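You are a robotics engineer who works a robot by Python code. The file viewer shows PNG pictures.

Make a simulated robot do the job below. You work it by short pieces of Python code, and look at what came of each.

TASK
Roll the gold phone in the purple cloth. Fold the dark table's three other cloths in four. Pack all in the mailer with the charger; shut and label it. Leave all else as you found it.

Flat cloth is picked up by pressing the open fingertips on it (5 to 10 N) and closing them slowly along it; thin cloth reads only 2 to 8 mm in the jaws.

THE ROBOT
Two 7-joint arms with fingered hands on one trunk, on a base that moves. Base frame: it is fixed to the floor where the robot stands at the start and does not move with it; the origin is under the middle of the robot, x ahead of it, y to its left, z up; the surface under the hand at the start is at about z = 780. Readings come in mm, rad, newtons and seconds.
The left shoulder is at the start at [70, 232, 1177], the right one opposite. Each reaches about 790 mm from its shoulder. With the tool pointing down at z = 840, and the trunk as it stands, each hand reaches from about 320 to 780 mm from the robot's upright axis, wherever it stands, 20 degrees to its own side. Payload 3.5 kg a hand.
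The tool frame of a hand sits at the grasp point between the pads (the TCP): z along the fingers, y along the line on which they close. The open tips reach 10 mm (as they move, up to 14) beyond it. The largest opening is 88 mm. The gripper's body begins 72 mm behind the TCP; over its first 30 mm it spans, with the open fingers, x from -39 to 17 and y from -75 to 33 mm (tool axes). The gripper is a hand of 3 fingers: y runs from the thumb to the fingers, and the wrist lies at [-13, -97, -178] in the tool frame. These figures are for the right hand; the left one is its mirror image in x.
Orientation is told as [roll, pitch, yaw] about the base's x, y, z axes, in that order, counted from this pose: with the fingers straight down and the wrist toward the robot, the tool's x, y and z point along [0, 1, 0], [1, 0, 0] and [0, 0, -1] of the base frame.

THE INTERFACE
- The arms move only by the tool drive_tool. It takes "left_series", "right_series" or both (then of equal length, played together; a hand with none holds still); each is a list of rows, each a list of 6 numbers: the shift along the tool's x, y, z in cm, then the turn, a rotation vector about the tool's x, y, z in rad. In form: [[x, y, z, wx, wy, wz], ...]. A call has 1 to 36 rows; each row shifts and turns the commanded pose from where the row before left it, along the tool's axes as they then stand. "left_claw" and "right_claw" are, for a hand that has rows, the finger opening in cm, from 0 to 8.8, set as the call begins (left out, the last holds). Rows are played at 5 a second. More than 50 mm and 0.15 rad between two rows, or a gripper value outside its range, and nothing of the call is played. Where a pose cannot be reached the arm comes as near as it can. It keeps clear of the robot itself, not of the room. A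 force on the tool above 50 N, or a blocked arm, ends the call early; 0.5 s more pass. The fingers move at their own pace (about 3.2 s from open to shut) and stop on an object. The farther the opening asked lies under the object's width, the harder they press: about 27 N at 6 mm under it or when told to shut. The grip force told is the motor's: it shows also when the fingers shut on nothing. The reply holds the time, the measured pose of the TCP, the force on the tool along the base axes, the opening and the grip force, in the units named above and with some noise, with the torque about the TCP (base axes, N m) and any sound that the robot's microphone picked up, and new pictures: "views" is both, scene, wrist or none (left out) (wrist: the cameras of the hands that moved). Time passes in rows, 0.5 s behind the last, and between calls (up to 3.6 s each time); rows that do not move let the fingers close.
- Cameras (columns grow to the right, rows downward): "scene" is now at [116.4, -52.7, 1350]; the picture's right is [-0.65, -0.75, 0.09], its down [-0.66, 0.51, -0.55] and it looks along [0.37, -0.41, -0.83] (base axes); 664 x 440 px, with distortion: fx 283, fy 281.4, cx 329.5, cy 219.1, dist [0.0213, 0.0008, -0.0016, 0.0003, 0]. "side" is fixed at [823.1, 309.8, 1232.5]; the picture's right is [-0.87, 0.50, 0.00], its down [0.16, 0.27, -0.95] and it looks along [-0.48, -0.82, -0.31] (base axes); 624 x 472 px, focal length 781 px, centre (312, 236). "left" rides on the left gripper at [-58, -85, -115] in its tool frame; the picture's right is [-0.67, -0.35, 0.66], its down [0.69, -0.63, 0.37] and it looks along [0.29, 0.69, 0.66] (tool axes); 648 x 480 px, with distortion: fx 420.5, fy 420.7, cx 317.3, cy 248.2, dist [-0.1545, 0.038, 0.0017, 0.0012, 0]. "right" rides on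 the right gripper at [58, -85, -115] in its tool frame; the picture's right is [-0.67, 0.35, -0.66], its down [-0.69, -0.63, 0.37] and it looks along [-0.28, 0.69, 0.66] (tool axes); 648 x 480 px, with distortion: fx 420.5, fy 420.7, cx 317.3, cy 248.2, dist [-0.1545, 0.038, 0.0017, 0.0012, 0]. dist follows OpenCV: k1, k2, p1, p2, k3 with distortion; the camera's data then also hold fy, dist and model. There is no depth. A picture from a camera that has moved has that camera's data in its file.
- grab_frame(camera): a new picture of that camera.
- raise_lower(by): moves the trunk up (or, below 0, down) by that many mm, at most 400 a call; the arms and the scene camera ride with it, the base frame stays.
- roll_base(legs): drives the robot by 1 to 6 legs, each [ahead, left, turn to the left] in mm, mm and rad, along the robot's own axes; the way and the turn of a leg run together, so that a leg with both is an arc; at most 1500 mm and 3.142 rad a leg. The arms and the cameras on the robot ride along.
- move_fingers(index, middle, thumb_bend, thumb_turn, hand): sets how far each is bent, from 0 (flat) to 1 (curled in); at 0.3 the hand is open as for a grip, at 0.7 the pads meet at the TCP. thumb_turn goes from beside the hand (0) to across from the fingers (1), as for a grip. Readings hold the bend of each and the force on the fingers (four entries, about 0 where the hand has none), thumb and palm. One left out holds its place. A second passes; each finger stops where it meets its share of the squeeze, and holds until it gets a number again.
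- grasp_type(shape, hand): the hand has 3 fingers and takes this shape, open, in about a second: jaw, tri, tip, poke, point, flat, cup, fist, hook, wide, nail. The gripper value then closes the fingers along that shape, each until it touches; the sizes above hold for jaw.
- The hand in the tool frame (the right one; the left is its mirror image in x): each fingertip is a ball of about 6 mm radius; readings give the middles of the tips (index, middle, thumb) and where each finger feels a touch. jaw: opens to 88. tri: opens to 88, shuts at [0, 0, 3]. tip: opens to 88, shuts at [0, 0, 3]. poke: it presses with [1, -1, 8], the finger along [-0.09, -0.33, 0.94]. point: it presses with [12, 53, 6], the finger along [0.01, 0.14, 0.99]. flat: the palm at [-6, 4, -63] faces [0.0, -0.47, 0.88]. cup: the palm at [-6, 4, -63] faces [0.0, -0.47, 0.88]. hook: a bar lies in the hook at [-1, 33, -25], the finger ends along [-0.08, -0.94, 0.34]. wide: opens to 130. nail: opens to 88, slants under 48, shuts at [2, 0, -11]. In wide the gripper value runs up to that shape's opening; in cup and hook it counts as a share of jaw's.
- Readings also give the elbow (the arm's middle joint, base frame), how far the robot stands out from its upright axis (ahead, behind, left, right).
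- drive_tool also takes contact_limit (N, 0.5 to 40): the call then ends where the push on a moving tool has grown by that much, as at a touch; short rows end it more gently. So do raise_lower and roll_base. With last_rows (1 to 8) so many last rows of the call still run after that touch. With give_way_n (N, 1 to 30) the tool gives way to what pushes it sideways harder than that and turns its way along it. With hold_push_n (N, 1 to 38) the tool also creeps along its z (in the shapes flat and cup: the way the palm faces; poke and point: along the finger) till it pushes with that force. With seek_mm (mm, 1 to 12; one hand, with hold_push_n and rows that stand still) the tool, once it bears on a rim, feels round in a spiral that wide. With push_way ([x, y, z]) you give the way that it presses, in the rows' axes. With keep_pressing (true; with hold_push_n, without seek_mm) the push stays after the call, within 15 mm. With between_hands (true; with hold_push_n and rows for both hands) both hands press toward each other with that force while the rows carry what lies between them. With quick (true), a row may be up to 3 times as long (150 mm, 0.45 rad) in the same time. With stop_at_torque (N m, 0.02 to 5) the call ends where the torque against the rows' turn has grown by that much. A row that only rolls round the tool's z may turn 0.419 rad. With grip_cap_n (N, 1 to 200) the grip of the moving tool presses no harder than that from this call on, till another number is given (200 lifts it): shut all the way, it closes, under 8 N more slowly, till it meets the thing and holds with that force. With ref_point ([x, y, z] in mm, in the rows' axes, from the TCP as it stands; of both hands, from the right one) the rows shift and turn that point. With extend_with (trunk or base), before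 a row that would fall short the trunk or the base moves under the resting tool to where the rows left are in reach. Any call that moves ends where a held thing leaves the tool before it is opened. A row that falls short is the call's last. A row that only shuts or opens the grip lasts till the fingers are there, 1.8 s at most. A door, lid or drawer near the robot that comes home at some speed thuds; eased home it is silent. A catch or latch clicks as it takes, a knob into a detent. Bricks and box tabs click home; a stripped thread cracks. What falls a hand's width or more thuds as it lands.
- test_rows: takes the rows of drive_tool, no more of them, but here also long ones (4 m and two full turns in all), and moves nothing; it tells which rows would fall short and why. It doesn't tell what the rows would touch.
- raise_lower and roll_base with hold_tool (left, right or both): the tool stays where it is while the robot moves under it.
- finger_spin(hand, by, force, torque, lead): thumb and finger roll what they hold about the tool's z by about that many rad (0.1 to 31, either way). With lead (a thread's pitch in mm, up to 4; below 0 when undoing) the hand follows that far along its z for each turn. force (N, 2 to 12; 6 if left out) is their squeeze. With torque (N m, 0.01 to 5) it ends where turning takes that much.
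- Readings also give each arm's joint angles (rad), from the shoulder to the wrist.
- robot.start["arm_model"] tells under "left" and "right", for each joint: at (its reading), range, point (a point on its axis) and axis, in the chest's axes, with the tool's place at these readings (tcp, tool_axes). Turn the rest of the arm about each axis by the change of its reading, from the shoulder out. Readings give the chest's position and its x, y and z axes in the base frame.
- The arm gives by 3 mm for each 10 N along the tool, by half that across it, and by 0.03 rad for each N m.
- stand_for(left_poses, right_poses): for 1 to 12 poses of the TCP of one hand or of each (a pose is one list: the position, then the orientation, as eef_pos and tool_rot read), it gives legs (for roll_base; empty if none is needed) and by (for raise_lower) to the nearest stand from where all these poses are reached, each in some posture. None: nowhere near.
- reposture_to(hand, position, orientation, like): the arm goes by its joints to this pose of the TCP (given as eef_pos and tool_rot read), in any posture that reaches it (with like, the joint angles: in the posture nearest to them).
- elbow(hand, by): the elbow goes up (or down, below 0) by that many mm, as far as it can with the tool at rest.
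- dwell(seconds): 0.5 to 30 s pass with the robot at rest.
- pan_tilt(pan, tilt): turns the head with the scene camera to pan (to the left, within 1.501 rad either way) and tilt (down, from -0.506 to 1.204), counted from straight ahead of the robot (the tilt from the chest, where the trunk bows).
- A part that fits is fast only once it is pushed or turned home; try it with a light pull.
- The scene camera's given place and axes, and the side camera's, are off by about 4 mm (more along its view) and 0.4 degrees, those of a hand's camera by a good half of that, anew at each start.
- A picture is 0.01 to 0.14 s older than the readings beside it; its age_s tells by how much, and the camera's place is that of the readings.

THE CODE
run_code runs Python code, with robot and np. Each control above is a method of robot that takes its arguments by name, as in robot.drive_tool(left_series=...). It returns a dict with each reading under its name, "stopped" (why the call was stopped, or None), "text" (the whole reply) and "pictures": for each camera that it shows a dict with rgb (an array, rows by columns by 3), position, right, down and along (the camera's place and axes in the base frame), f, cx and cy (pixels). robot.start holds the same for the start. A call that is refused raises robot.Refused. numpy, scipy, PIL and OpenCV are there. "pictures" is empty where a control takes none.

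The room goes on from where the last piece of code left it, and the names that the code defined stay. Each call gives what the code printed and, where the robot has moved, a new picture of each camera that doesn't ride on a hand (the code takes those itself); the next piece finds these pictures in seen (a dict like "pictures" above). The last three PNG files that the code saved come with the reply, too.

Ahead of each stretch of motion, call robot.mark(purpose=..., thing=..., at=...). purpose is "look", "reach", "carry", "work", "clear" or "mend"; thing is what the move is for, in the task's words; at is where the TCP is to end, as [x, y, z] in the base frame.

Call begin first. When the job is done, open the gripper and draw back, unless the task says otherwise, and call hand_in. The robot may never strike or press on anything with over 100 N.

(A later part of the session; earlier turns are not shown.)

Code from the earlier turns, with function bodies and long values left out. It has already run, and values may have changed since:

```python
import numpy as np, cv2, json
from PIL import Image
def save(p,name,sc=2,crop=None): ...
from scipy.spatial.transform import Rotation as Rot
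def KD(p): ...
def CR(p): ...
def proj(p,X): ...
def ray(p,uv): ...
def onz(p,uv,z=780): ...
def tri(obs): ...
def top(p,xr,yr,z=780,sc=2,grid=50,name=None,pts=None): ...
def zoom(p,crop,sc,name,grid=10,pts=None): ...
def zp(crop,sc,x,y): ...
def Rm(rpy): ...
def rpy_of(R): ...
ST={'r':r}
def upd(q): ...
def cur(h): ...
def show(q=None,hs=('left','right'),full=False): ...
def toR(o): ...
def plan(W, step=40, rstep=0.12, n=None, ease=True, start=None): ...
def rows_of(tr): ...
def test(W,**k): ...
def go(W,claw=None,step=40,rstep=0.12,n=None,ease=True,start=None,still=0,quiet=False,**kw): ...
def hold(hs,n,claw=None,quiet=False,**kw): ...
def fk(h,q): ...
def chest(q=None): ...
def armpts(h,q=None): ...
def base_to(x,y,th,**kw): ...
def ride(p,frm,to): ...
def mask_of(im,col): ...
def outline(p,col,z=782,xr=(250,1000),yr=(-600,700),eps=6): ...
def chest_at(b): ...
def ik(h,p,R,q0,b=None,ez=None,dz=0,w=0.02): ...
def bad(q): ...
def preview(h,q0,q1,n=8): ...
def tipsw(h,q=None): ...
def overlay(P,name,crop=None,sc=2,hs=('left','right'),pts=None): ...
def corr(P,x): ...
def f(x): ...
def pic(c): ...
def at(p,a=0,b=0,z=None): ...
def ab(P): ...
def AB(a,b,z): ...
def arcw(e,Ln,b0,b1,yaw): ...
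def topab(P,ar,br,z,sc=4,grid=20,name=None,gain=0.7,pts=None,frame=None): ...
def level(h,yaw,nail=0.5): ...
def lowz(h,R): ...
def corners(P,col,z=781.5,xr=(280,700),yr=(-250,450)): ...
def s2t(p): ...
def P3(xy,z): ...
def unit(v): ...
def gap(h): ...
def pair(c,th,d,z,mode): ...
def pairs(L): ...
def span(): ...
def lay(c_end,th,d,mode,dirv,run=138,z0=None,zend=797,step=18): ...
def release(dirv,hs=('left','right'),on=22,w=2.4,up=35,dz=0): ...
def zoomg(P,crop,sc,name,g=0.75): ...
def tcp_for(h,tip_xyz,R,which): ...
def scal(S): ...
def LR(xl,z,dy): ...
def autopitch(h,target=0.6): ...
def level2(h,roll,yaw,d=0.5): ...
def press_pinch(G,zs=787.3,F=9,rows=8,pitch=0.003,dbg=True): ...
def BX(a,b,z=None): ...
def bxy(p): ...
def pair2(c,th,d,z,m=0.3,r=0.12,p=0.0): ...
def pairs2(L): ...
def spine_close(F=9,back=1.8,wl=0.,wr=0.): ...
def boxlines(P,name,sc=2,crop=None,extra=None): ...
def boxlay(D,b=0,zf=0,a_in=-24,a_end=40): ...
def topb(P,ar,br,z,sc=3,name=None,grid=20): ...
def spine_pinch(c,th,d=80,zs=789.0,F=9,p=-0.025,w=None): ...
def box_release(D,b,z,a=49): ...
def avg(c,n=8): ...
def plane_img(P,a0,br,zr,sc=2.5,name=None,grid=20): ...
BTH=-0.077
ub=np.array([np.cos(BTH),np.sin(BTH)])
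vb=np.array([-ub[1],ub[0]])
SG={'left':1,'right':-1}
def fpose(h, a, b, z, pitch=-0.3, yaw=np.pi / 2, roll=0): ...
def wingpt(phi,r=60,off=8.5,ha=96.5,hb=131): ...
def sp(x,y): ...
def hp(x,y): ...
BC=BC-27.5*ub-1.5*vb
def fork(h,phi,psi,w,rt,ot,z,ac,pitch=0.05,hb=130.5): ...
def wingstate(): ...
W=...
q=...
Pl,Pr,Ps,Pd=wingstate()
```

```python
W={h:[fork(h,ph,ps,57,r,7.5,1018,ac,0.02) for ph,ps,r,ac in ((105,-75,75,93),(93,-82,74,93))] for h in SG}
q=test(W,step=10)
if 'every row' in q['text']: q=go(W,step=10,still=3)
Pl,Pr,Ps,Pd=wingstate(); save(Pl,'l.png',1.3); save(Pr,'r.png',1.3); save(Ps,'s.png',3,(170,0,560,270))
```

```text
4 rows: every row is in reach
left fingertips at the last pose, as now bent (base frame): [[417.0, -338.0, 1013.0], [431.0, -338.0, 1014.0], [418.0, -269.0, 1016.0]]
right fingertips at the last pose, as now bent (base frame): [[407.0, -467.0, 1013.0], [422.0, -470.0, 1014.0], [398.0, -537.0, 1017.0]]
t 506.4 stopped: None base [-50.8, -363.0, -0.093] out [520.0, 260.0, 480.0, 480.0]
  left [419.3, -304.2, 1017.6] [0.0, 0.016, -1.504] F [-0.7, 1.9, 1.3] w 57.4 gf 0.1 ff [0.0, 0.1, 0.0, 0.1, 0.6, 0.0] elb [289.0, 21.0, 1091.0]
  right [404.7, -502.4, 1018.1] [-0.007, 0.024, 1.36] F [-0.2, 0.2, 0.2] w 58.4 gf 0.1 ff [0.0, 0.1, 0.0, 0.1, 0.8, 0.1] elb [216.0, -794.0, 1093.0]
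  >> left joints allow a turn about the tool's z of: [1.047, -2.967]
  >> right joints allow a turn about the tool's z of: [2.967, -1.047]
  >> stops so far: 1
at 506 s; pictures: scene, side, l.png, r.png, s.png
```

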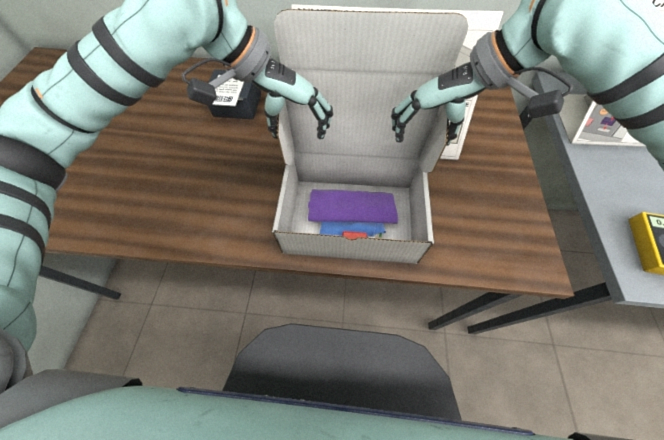

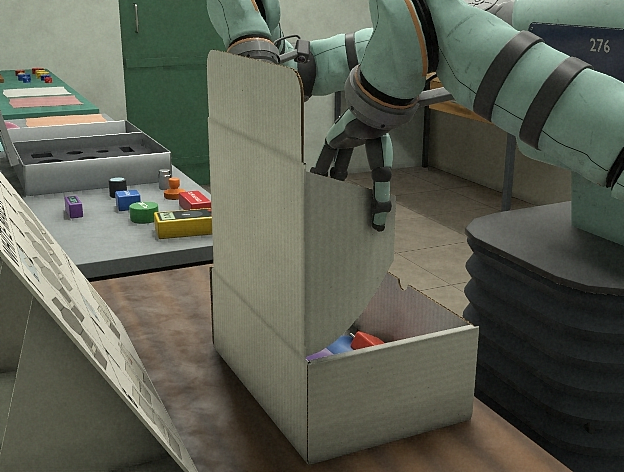

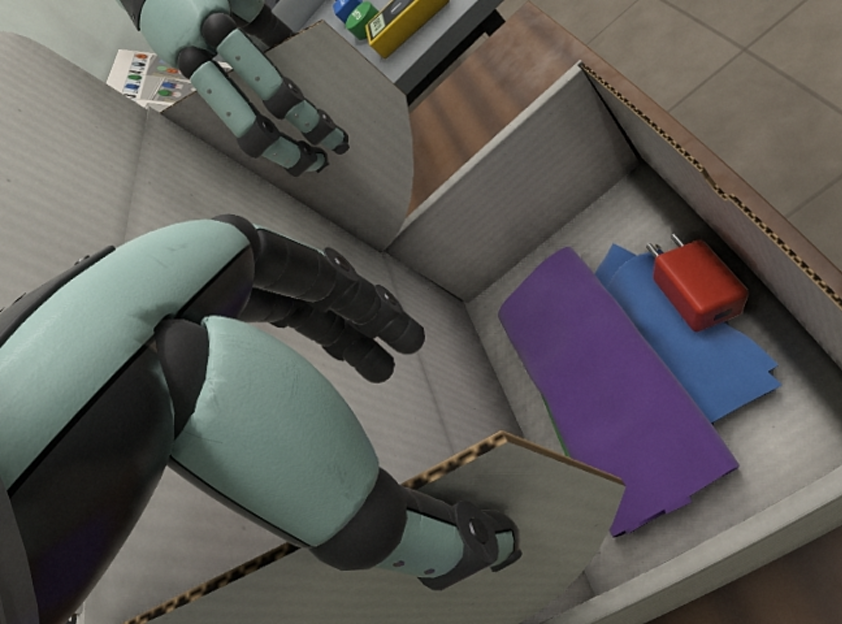

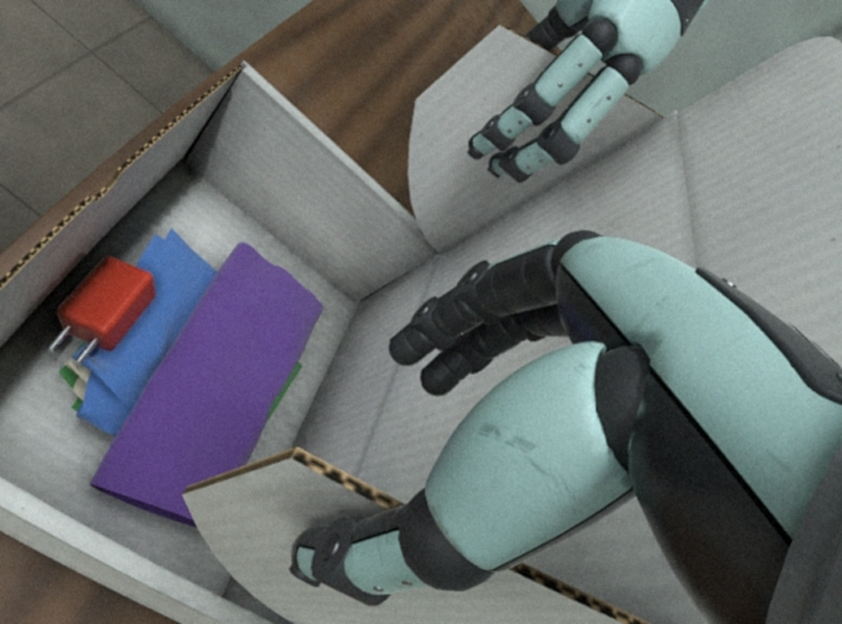

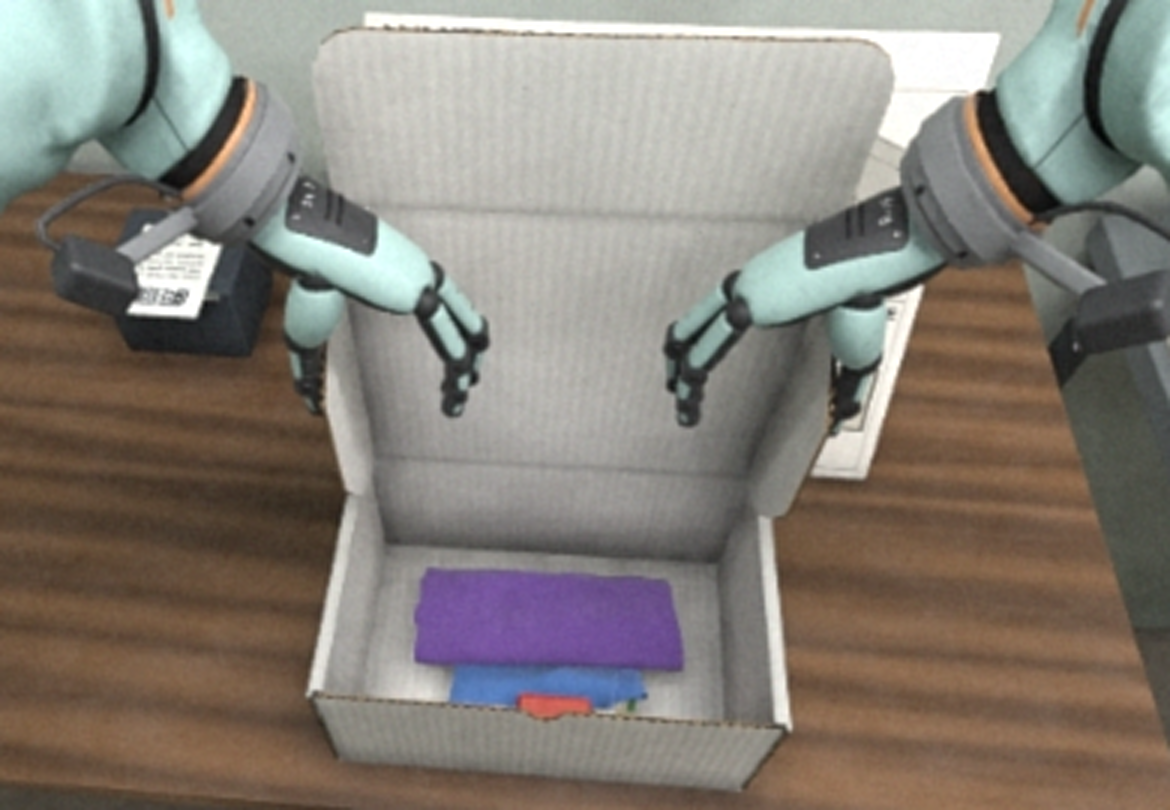

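```python
HA,HZ=94.0,885.5
def wingpinch(h,delta,lag,phi=95,psi=-86,r=66,s=138,w=3,hb=130.5,ha=None):
    # pose for a pinch on the wing with the lid leaned by delta (deg); the hand leans by delta-lag
    ha=HA if ha is None else ha
    p=np.radians(phi); s_=np.radians(psi); d=np.radians(delta)
    T=r*np.array([-np.sin(p),np.cos(p)])+7.5*np.array([np.cos(p),np.sin(p)])+(w/2+6.5)*np.array([np.cos(s_),np.sin(s_)])
    a=ha+T[0]*np.cos(d)-s*np.sin(d); z=HZ+T[0]*np.sin(d)+s*np.cos(d)
    R=Rot.from_rotvec(-np.radians(delta-lag)*np.r_[vb,0]).as_matrix()@Rm((0,0,BTH+SG[h]*s_))
    return (BX(a,SG[h]*(hb+T[1]),z),R)
W={h:[wingpinch(h,0.5,0)] for h in SG}
q=test({h:W[h]+[wingpinch(h,d,d*0.28) for d in (15,30,42,52)] for h in SG})
print(W['left'][0][0],[wingpinch('left',d,d*0.28)[0].round() for d in (15,30,42,52)])
```

```text
8 rows: every row is in reach
left fingertips at the last pose, as now bent (base frame): [[342.0, -307.0, 914.0], [352.0, -308.0, 923.0], [346.0, -237.0, 916.0]]
right fingertips at the last pose, as now bent (base frame): [[327.0, -486.0, 914.0], [339.0, -488.0, 924.0], [322.0, -556.0, 915.0]]
[ 425.30018578 -279.55045337 1022.92015131] [array([ 393., -277., 1002.]), array([ 366., -275.,  972.]), array([ 351., -274.,  944.]), array([ 343., -273.,  919.])]
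at 506 s; pictures: scene, side
```

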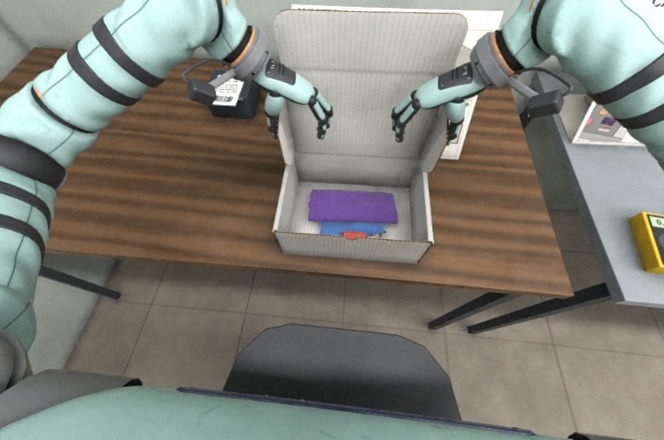

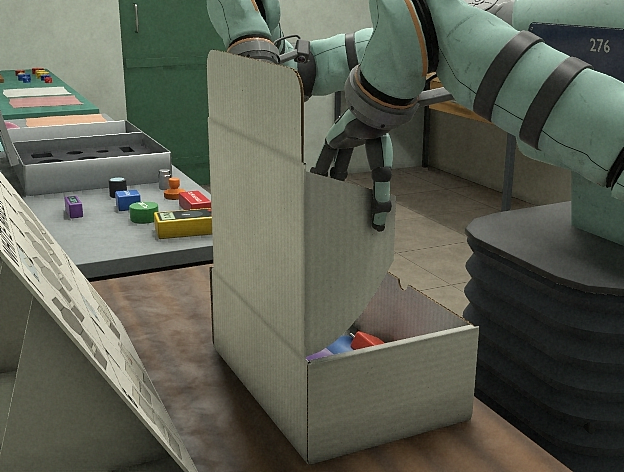

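```python
import inspect
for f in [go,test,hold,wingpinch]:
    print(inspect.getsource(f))
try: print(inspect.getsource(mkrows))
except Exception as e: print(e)
show(full=True)
Pl,Pr,Ps,Pd=wingstate()
save(Ps,'s.png',2); save(Pd,'d.png',2)
Image.fromarray(np.hstack([Pl['rgb'],Pr['rgb']])).save('h.png')
```

```text
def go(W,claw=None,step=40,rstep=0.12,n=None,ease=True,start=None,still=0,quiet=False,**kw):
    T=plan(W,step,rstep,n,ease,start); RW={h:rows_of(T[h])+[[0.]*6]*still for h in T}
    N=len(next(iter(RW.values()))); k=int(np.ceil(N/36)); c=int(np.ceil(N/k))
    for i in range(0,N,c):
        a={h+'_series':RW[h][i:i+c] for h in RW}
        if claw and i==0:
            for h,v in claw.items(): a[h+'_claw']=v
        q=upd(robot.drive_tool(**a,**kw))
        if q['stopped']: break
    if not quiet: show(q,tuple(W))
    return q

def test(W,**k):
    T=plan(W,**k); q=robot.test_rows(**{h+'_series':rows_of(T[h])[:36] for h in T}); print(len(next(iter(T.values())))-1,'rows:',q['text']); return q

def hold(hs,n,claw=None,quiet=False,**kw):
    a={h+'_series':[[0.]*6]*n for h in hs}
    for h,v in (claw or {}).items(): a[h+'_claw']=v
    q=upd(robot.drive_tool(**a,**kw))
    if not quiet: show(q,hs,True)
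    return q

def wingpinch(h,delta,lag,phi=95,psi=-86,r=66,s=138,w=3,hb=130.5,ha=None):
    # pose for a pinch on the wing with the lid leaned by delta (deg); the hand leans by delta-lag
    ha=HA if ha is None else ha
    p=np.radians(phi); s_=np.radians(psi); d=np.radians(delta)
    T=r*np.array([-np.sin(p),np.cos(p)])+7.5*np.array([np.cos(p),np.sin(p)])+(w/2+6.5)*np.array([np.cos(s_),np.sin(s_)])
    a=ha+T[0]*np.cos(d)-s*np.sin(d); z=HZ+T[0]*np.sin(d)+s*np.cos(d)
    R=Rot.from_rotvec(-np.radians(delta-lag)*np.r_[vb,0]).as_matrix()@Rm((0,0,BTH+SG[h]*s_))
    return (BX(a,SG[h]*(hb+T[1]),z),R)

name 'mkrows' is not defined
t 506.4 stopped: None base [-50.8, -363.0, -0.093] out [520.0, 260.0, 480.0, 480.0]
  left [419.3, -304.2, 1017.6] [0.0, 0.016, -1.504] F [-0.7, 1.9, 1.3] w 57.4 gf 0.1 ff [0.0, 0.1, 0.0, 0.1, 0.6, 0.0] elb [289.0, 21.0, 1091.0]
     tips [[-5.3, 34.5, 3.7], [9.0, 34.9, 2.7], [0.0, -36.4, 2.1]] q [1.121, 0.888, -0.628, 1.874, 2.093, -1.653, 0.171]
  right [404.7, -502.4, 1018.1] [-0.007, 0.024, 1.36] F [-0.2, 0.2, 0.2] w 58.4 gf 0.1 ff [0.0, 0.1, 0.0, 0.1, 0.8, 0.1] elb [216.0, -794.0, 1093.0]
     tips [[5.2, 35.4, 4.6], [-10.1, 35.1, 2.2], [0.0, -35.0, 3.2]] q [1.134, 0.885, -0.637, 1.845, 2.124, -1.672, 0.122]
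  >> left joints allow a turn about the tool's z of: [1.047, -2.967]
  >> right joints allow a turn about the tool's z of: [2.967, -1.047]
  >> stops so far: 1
at 506 s; pictures: s.png, d.png, h.png
```

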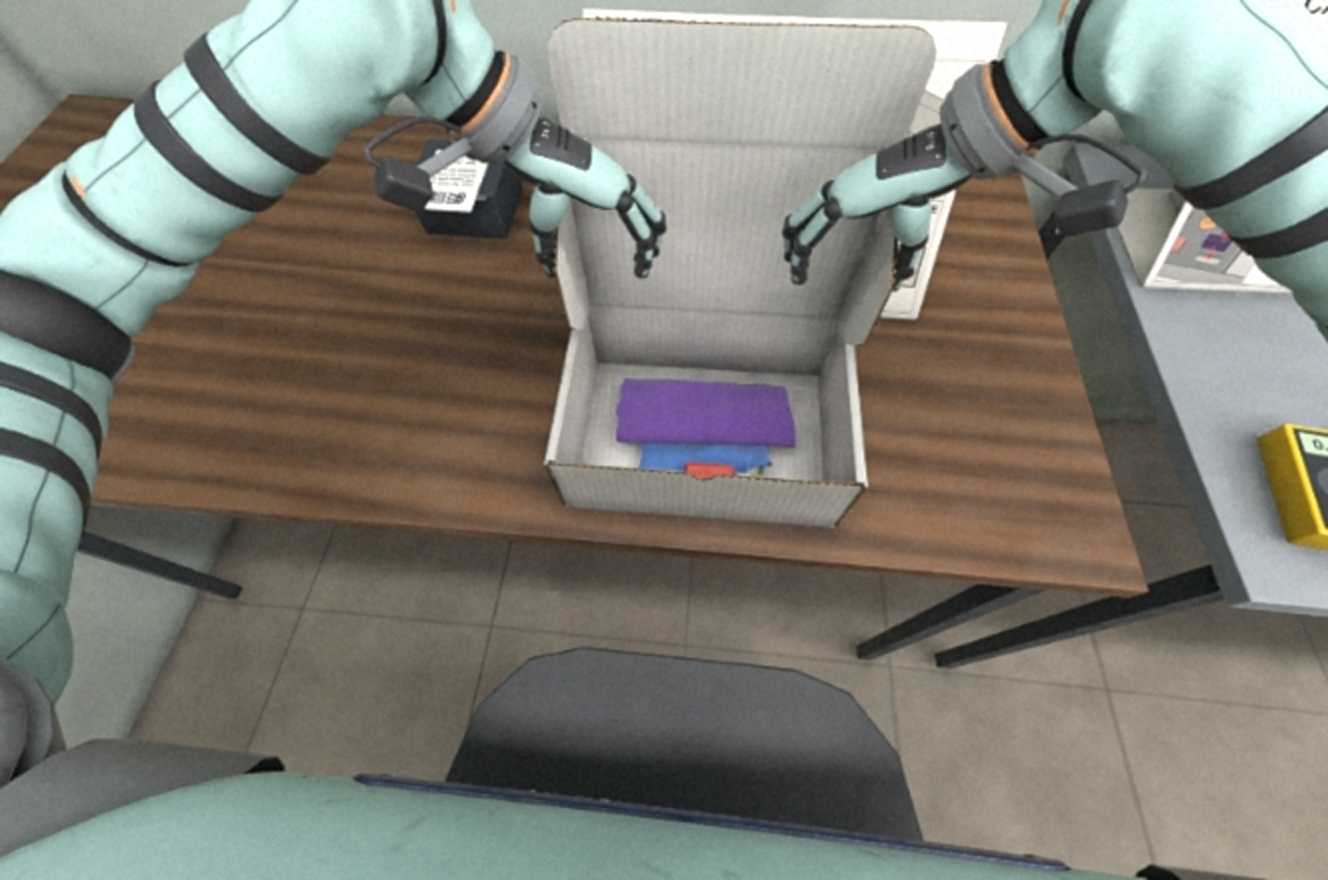

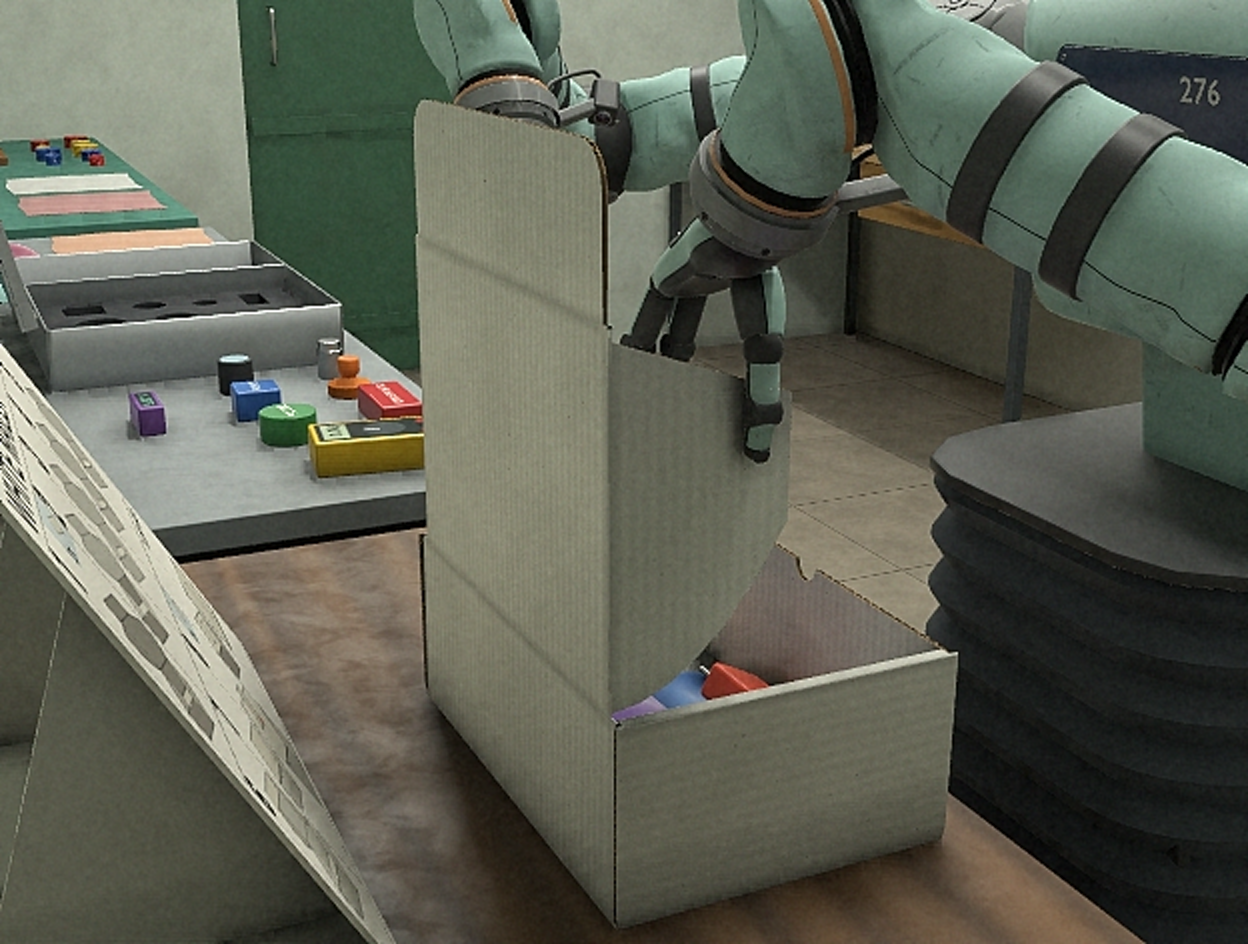

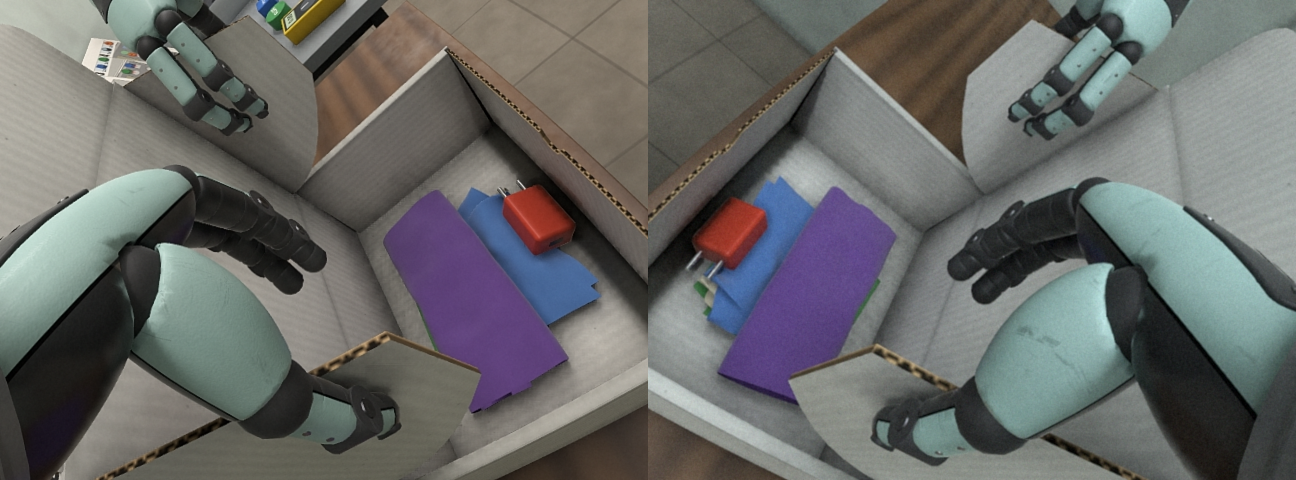

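```python
W={h:[wingpinch(h,0.5,0)] for h in SG}
print({h:(W[h][0][0].round(1),rpy_of(W[h][0][1]).round(3)) for h in SG})
robot.mark(purpose='reach',thing="mailer's side wings",at=[float(x) for x in W['left'][0][0]])
q=go(W,n=10,ease=False,claw={'left':0,'right':0},grip_cap_n=8,still=1)
show(full=True)
Pl,Pr,Ps,Pd=wingstate()
save(Ps,'s.png',3,(170,0,520,290)); save(Pd,'d.png',2)
Image.fromarray(np.hstack([Pl['rgb'],Pr['rgb']])).save('h.png')
```

```text
{'left': (array([ 425.3, -279.6, 1022.9]), array([ 9.000e-03, -1.000e-03, -1.578e+00])), 'right': (array([ 406.2, -527.3, 1022.9]), array([-9.000e-03, -1.000e-03,  1.424e+00]))}
t 509.1 stopped: None base [-50.8, -363.0, -0.093] out [530.0, 260.0, 500.0, 500.0]
  left [425.3, -279.7, 1023.0] [0.007, -0.002, -1.576] F [-1.4, 0.2, 0.6] w 10.2 gf 7.9 ff [0.0, 0.1, 0.0, 0.0, 0.9, 0.0] elb [281.0, 35.0, 1092.0]
  right [406.5, -527.0, 1022.9] [-0.004, 0.005, 1.421] F [-0.9, -0.6, 0.4] w 8.4 gf 8.5 ff [0.1, 0.0, 0.0, 0.0, 0.8, 0.0] elb [206.0, -805.0, 1095.0]
  >> left joints allow a turn about the tool's z of: [0.873, -3.142]
  >> right joints allow a turn about the tool's z of: [3.142, -0.873]
  >> stops so far: 1
t 509.1 stopped: None base [-50.8, -363.0, -0.093] out [530.0, 260.0, 500.0, 500.0]
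  left [425.3, -279.7, 1023.0] [0.007, -0.002, -1.576] F [-1.4, 0.2, 0.6] w 10.2 gf 7.9 ff [0.0, 0.1, 0.0, 0.0, 0.9, 0.0] elb [281.0, 35.0, 1092.0]
     tips [[-4.3, -4.5, 1.0], [8.5, 1.8, 1.9], [-1.2, -21.6, 1.9]] q [1.093, 0.932, -0.581, 1.84, 2.194, -1.688, 0.038]
  right [406.5, -527.0, 1022.9] [-0.004, 0.005, 1.421] F [-0.9, -0.6, 0.4] w 8.4 gf 8.5 ff [0.1, 0.0, 0.0, 0.0, 0.8, 0.0] elb [206.0, -805.0, 1095.0]
     tips [[3.9, -6.3, -0.3], [-8.7, 0.0, 1.8], [1.3, -20.5, 2.0]] q [1.108, 0.927, -0.595, 1.806, 2.224, -1.707, 0.002]
  >> left joints allow a turn about the tool's z of: [0.873, -3.142]
  >> right joints allow a turn about the tool's z of: [3.142, -0.873]
  >> stops so far: 1
at 509 s; pictures: scene, side, s.png, d.png, h.png
```

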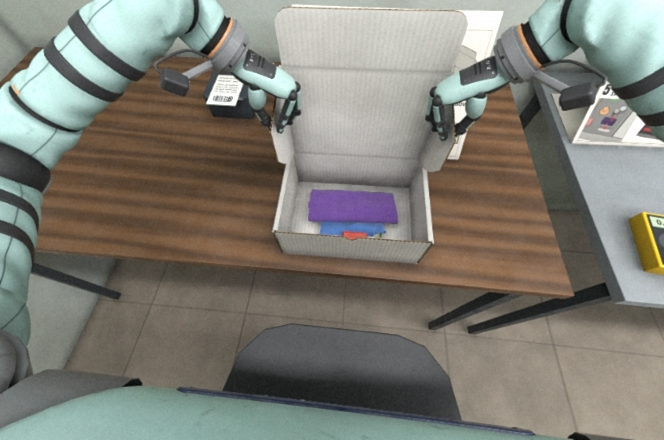

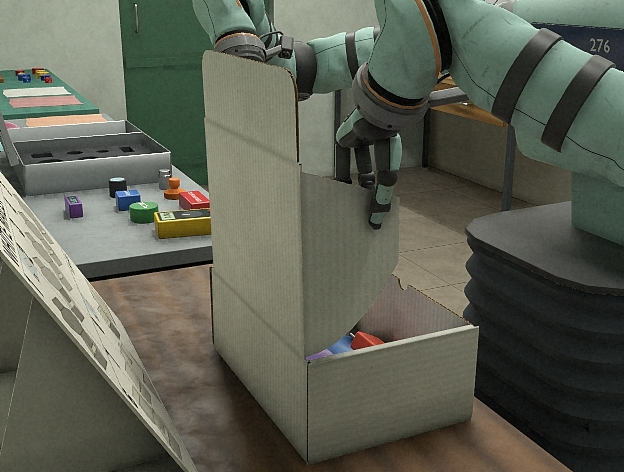

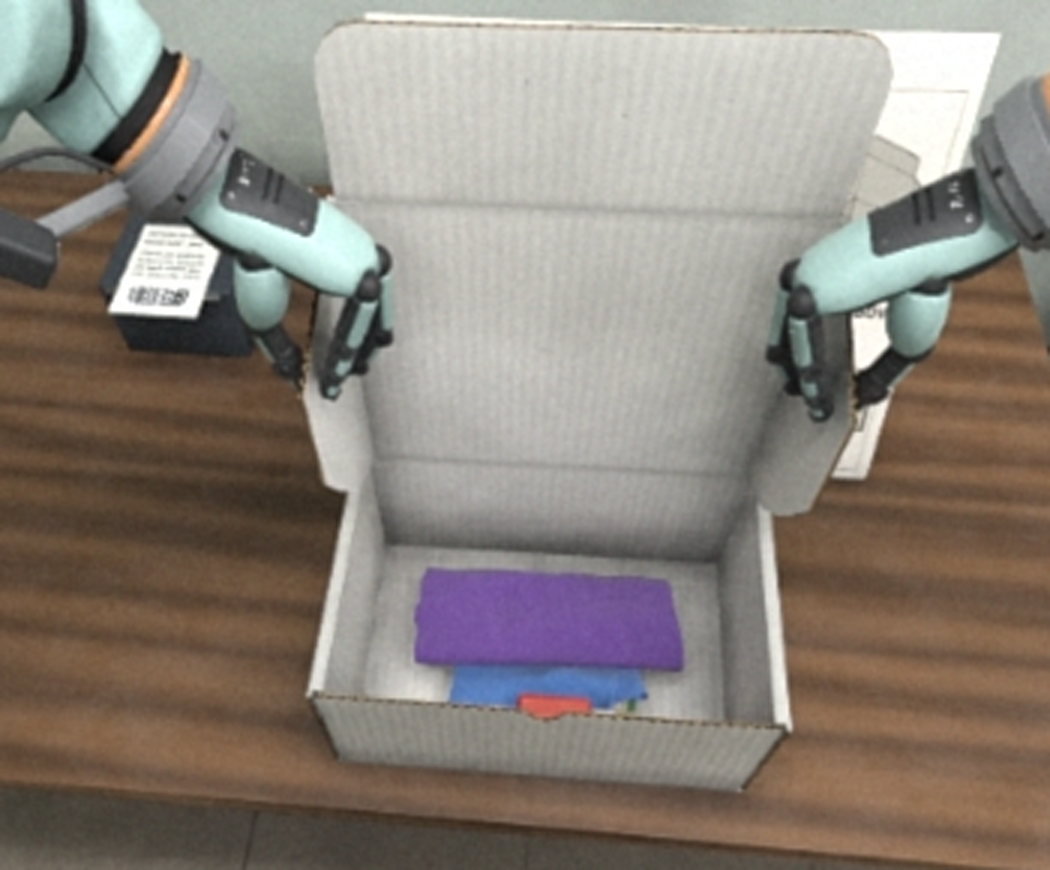

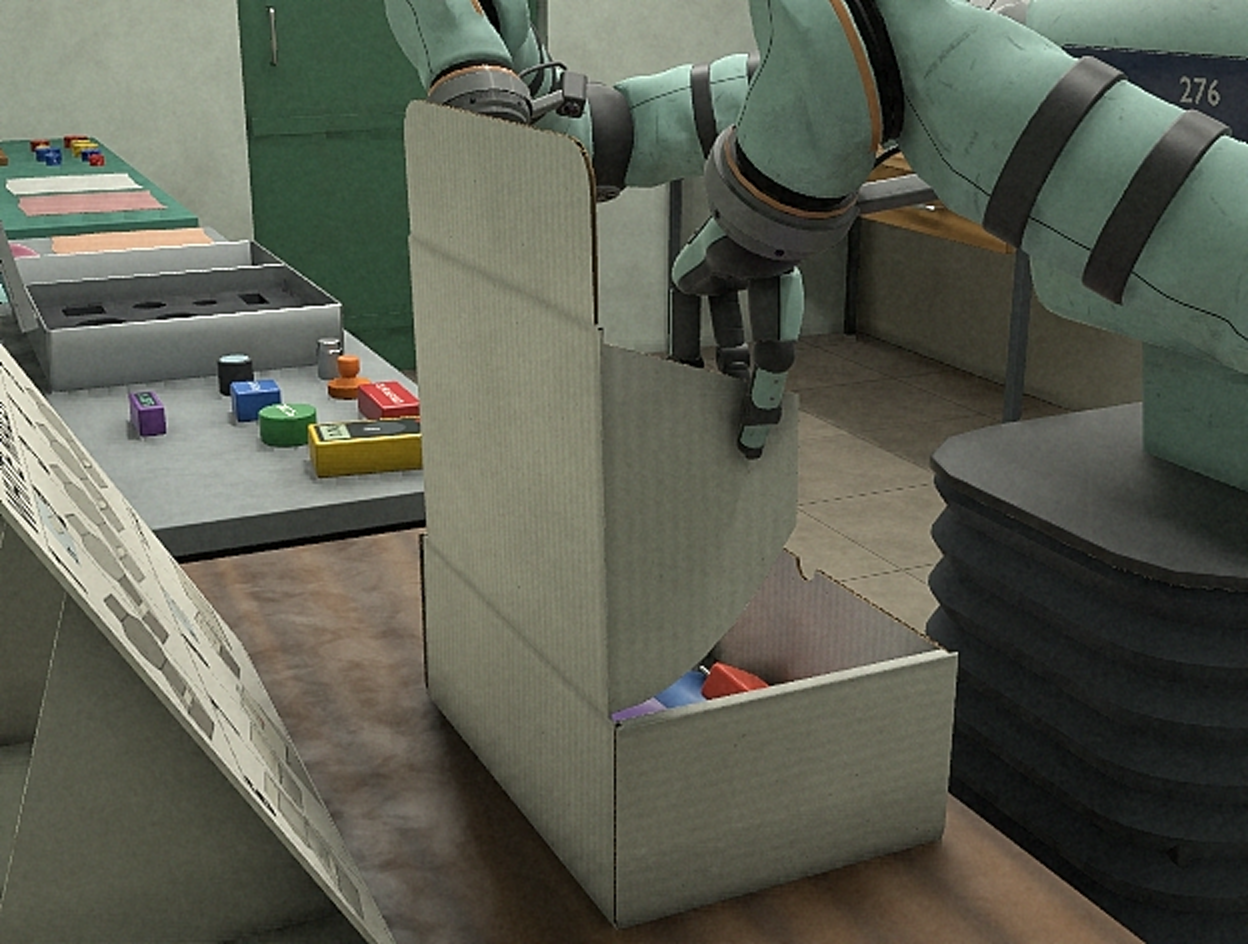

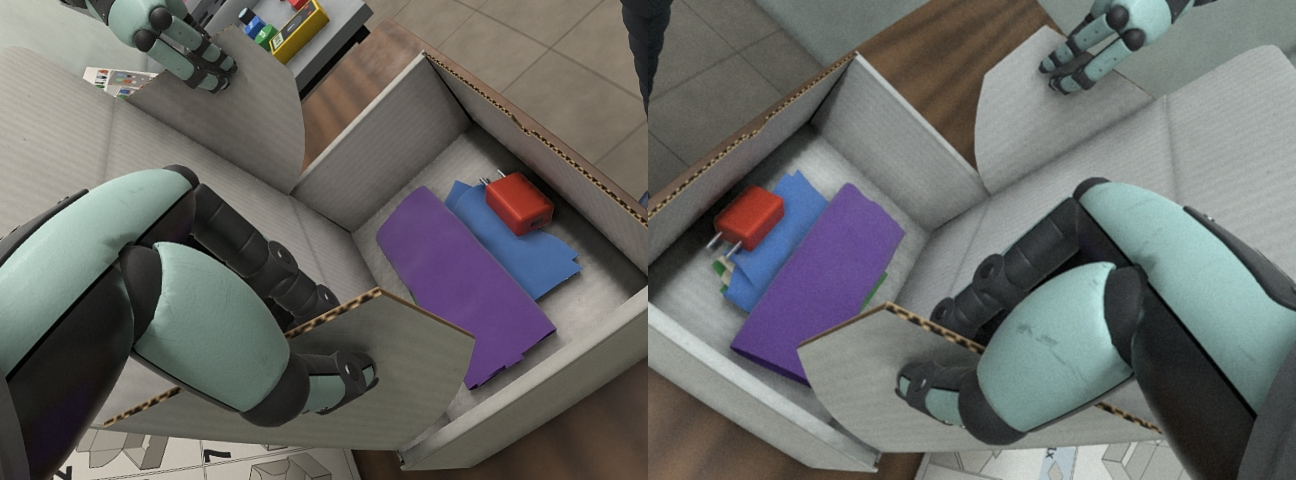

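```python
q=robot.grab_frame(camera='side'); print(q['text'][:1500])
for h in SG:
    T=tipsw(h); print(h,[ (bxy(t),round(t[2],1)) for t in T])
print(ST['r']['text'])
```

```text
taken
left [(array([ 22.4, 128.3]), np.float64(1022.0)), (array([ 35.6, 122.9]), np.float64(1021.2)), (array([ 24.2, 145.5]), np.float64(1021.0))]
right [(array([  22.9, -129.9]), np.float64(1023.2)), (array([  35.9, -124.6]), np.float64(1021.1)), (array([  24.5, -144.3]), np.float64(1021.0))]
time_s: 509.1
left_eef_pos: [425.3, -279.7, 1023.0]
left_tool_rot: [0.007, -0.002, -1.576]
left_wrist_force: [-1.4, 0.2, 0.6]
left_torque: [0.26, -0.32, 0.0]
left_grip_width: 10.2
left_grip_force: 7.9
left_shape: jaw
left_bend: [0.73, 0.72, 0.55, 1.0]
left_finger forces: [0.0, 0.1, 0.0, 0.0, 0.9, 0.0]
left_fingertips: [[-4.3, -4.5, 1.0], [8.5, 1.8, 1.9], [-1.2, -21.6, 1.9]]
left_touch: [-, -, [-1.2, -16.0, 2.3]]
left_joint angles: [1.093, 0.932, -0.581, 1.84, 2.194, -1.688, 0.038]
left_elbow: [281.0, 35.0, 1092.0]
right_eef_pos: [406.5, -527.0, 1022.9]
right_tool_rot: [-0.004, 0.005, 1.421]
right_wrist_force: [-0.9, -0.6, 0.4]
right_torque: [-0.18, -0.11, -0.07]
right_grip_width: 8.4
right_grip_force: 8.5
right_shape: jaw
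right_bend: [0.73, 0.72, 0.55, 1.0]
right_finger forces: [0.1, 0.0, 0.0, 0.0, 0.8, 0.0]
right_fingertips: [[3.9, -6.3, -0.3], [-8.7, 0.0, 1.8], [1.3, -20.5, 2.0]]
right_touch: [-, -, [1.9, -16.6, 2.4]]
right_joint angles: [1.108, 0.927, -0.595, 1.806, 2.224, -1.707, 0.002]
right_elbow: [206.0, -805.0, 1095.0]
left joints allow a turn about the tool's z of: [0.873, -3.142]
right joints allow a turn about the tool's z of: [3.142, -0.873]
trunk travel left (down, up): [-236.0, 218.0]
robot x, y, heading: [-50.8, -363.0, -0.093]
stands out: [530.0, 260.0, 500.0, 500.0]
chest position: [-39.2, -360.0, 1159.6]
chest axes: [[0.9872, -0.092, -0.1302], [0.0928, 0.9957, 0.0], [0.1296, -0.0121, 0.9915]]
head pan, tilt: [0.098, 0.949]
stops so far: 1
at 509 s; pictures: none, as the robot has not moved
```

```python
WW={'left':30.,'right':28.}
W={h:[wingpinch(h,0.5,0,w=WW[h],r=68,s=137,ha=93)] for h in SG}
print({h:(W[h][0][0].round(1),rpy_of(W[h][0][1]).round(3)) for h in SG})
robot.mark(purpose='work',thing="mailer's side wings",at=[float(x) for x in W['left'][0][0]])
q=go(W,n=4,ease=False,quiet=True)
show(full=True); print(q['left_touch'],q['right_touch'],q['left_bend'],q['right_bend'])
for h in SG:
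    T=tipsw(h); print(h,[ (bxy(t),round(t[2],1)) for t in T])
Pl,Pr,Ps,Pd=wingstate()
save(Ps,'s.png',3,(170,0,520,290))
Image.fromarray(np.hstack([Pl['rgb'],Pr['rgb']])).save('h.png')
```

```text
{'left': (array([ 422.2, -293. , 1021.9]), array([ 9.000e-03, -1.000e-03, -1.578e+00])), 'right': (array([ 405.1, -514.5, 1021.9]), array([-9.000e-03, -1.000e-03,  1.424e+00]))}
t 510.8 stopped: None base [-50.8, -363.0, -0.093] out [530.0, 260.0, 490.0, 490.0]
  left [422.4, -292.4, 1021.7] [0.007, -0.002, -1.576] F [0.7, 2.2, 2.0] w 1.2 gf 8.1 ff [3.9, 0.4, 0.0, 0.0, 5.6, 0.1] elb [286.0, 28.0, 1092.0]
     tips [[-6.1, -4.7, 0.3], [7.7, -5.4, 1.6], [-1.1, -16.9, 2.5]] q [1.107, 0.908, -0.6, 1.848, 2.166, -1.676, 0.065]
  right [405.4, -514.6, 1022.2] [-0.009, -0.009, 1.426] F [-1.8, -1.5, -0.1] w 1.2 gf 7.7 ff [4.4, 0.2, 0.0, 0.0, 6.1, 0.1] elb [210.0, -798.0, 1089.0]
     tips [[5.5, -5.8, 0.1], [-8.7, -4.9, 0.6], [1.8, -18.3, 2.3]] q [1.103, 0.894, -0.583, 1.817, 2.196, -1.707, 0.021]
  >> left joints allow a turn about the tool's z of: [0.873, -2.967]
  >> right joints allow a turn about the tool's z of: [3.142, -0.873]
  >> stops so far: 1
[[-5.5, -9.3, 0.0], [8.2, -9.4, 1.8], [-1.4, -13.0, 2.8]] [[5.6, -9.2, 0.1], None, [1.1, -12.3, 2.3]] [0.73, 0.73, 0.6, 1.0] [0.73, 0.73, 0.6, 1.0]
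left [(array([ 18.6, 115.5]), np.float64(1021.3)), (array([ 32.4, 117.1]), np.float64(1020.1)), (array([ 22.8, 128. ]), np.float64(1019.2))]
right [(array([  19.3, -117.1]), np.float64(1022.0)), (array([  33.5, -117.1]), np.float64(1021.6)), (array([  22.2, -129.8]), np.float64(1019.7))]
at 511 s; pictures: scene, side, s.png, h.png
```

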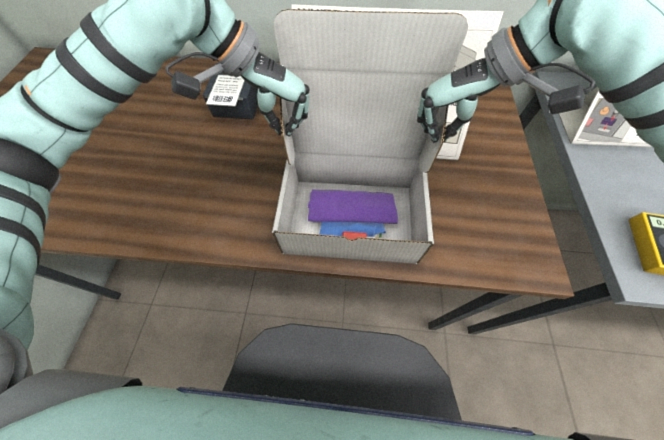

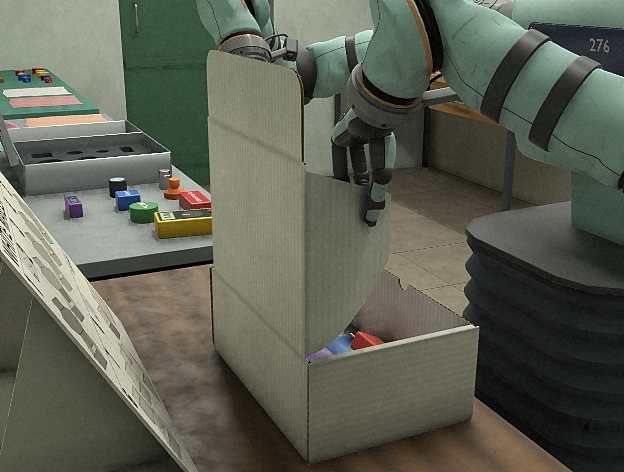

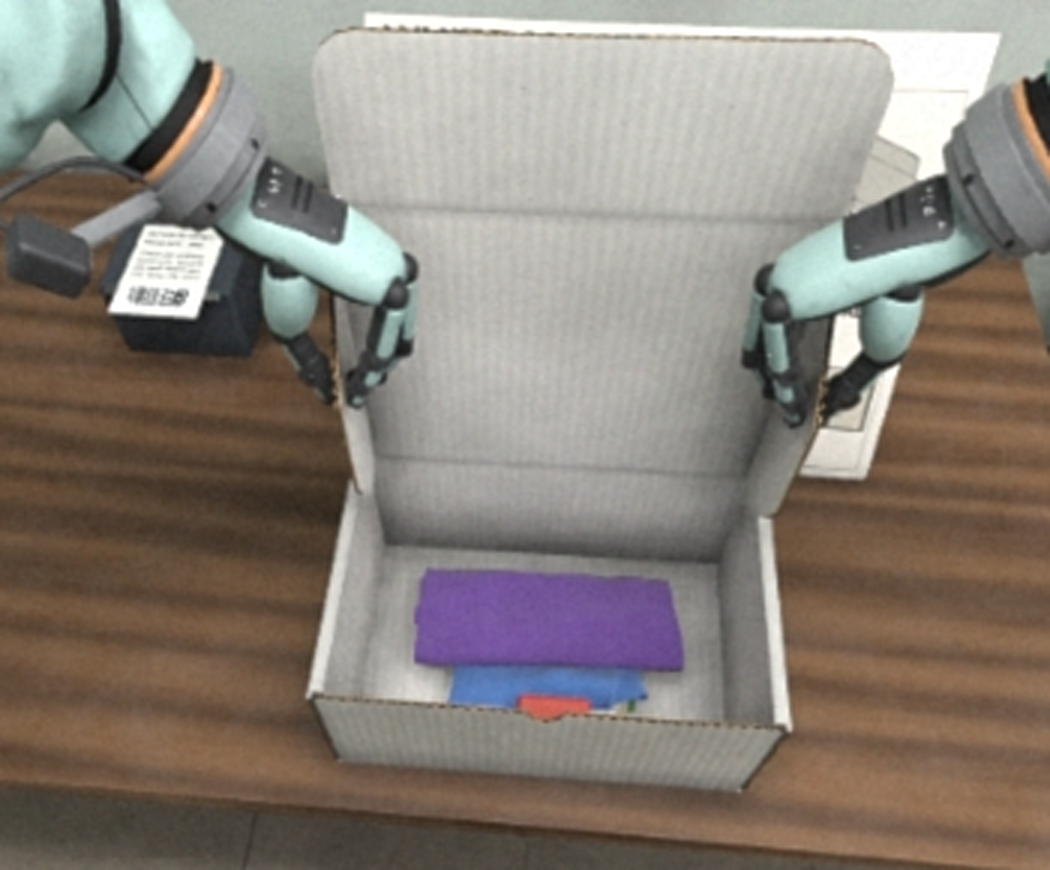

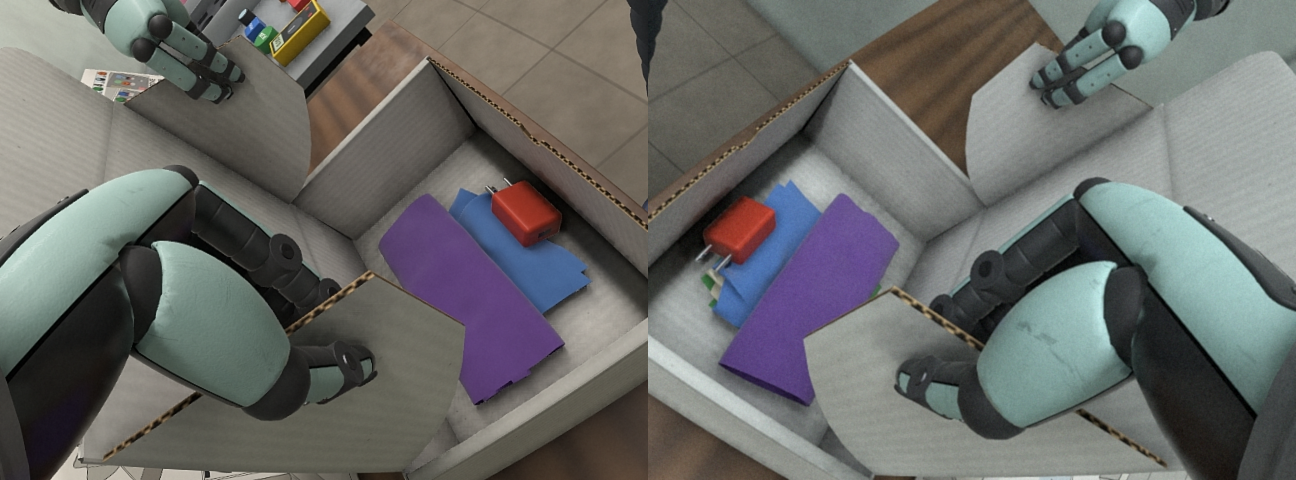

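```python
PIN={'left':np.array([-3.,-11,1.5]),'right':np.array([3.,-11,1.2])}
G0={h:cur(h) for h in SG}
HP=BX(93,0,HZ); AX=np.r_[vb,0]
def lidpose(h,d,lag,inb=0):
    p0,R0=G0[h]; c=p0+R0@PIN[h]
    c=HP+Rot.from_rotvec(-np.radians(d)*AX).apply(c-HP)-SG[h]*inb*AX
    R=Rot.from_rotvec(-np.radians(d-lag)*AX).as_matrix()@R0
    return (c-R@PIN[h],R)
for d in (0,10,20,30,42,52): print(d,[ (bxy(lidpose(h,d,d*.28)[0]),lidpose(h,d,d*.28)[0][2].round(1)) for h in SG])
test({h:[lidpose(h,d,d*.28) for d in (10,20,30,42,52)] for h in SG},step=12)
W={h:[lidpose(h,d,d*.28) for d in (7,14,21,28)] for h in SG}
robot.mark(purpose='work',thing="mailer's lid",at=[float(x) for x in W['left'][-1][0]])
q=go(W,step=9,quiet=True)
show(full=True)
Pl,Pr,Ps,Pd=wingstate()
save(Ps,'s.png',3,(170,0,520,290)); save(Pd,'d.png',2)
Image.fromarray(np.hstack([Pl['rgb'],Pr['rgb']])).save('h.png')
```

```text
0 [(array([ 25.1, 111.2]), np.float64(1021.7)), (array([  25.2, -111.6]), np.float64(1022.2))]
10 [(array([  2.5, 111.2]), np.float64(1007.7)), (array([   2.6, -111.6]), np.float64(1008.2))]
20 [(array([-17.2, 111.2]), np.float64(989.9)), (array([ -17.2, -111.6]), np.float64(990.5))]
30 [(array([-33.5, 111.2]), np.float64(969.1)), (array([ -33.7, -111.6]), np.float64(969.6))]
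42 [(array([-47.9, 111.2]), np.float64(940.8)), (array([ -48.2, -111.6]), np.float64(941.3))]
52 [(array([-55.2, 111.2]), np.float64(915.4)), (array([ -55.6, -111.6]), np.float64(915.8))]
14 rows: every row is in reach
left fingertips at the last pose, as now bent (base frame): [[338.0, -281.0, 911.0], [351.0, -281.0, 918.0], [344.0, -269.0, 912.0]]
right fingertips at the last pose, as now bent (base frame): [[319.0, -514.0, 912.0], [332.0, -515.0, 920.0], [323.0, -527.0, 913.0]]
t 513.2 stopped: None base [-50.8, -363.0, -0.093] out [430.0, 260.0, 520.0, 520.0]
  left [367.3, -288.4, 974.4] [0.36, -0.023, -1.581] F [2.2, 2.8, 3.1] w 1.2 gf 7.8 ff [4.6, 0.3, 0.1, 0.1, 6.1, 0.0] elb [230.0, 63.0, 1031.0]
     tips [[-5.4, -6.4, 0.0], [8.2, -5.6, 0.6], [-1.1, -16.9, 2.5]] q [0.777, 0.934, -0.51, 2.318, 1.632, -1.511, 0.082]
  right [349.9, -510.5, 974.7] [-0.358, -0.028, 1.431] F [-0.2, -0.8, 0.9] w 3.6 gf 8.3 ff [4.0, 0.5, 0.0, 0.1, 5.4, 0.0] elb [143.0, -827.0, 1029.0]
     tips [[4.3, -5.9, -0.2], [-8.1, -5.0, 0.5], [2.1, -16.5, 2.4]] q [0.757, 0.937, -0.48, 2.293, 1.679, -1.503, 0.002]
  >> left joints allow a turn about the tool's z of: [4.363, -0.698]
  >> right joints allow a turn about the tool's z of: [0.873, -4.363]
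  >> stops so far: 1
at 513 s; pictures: scene, side, s.png, d.png, h.png
```

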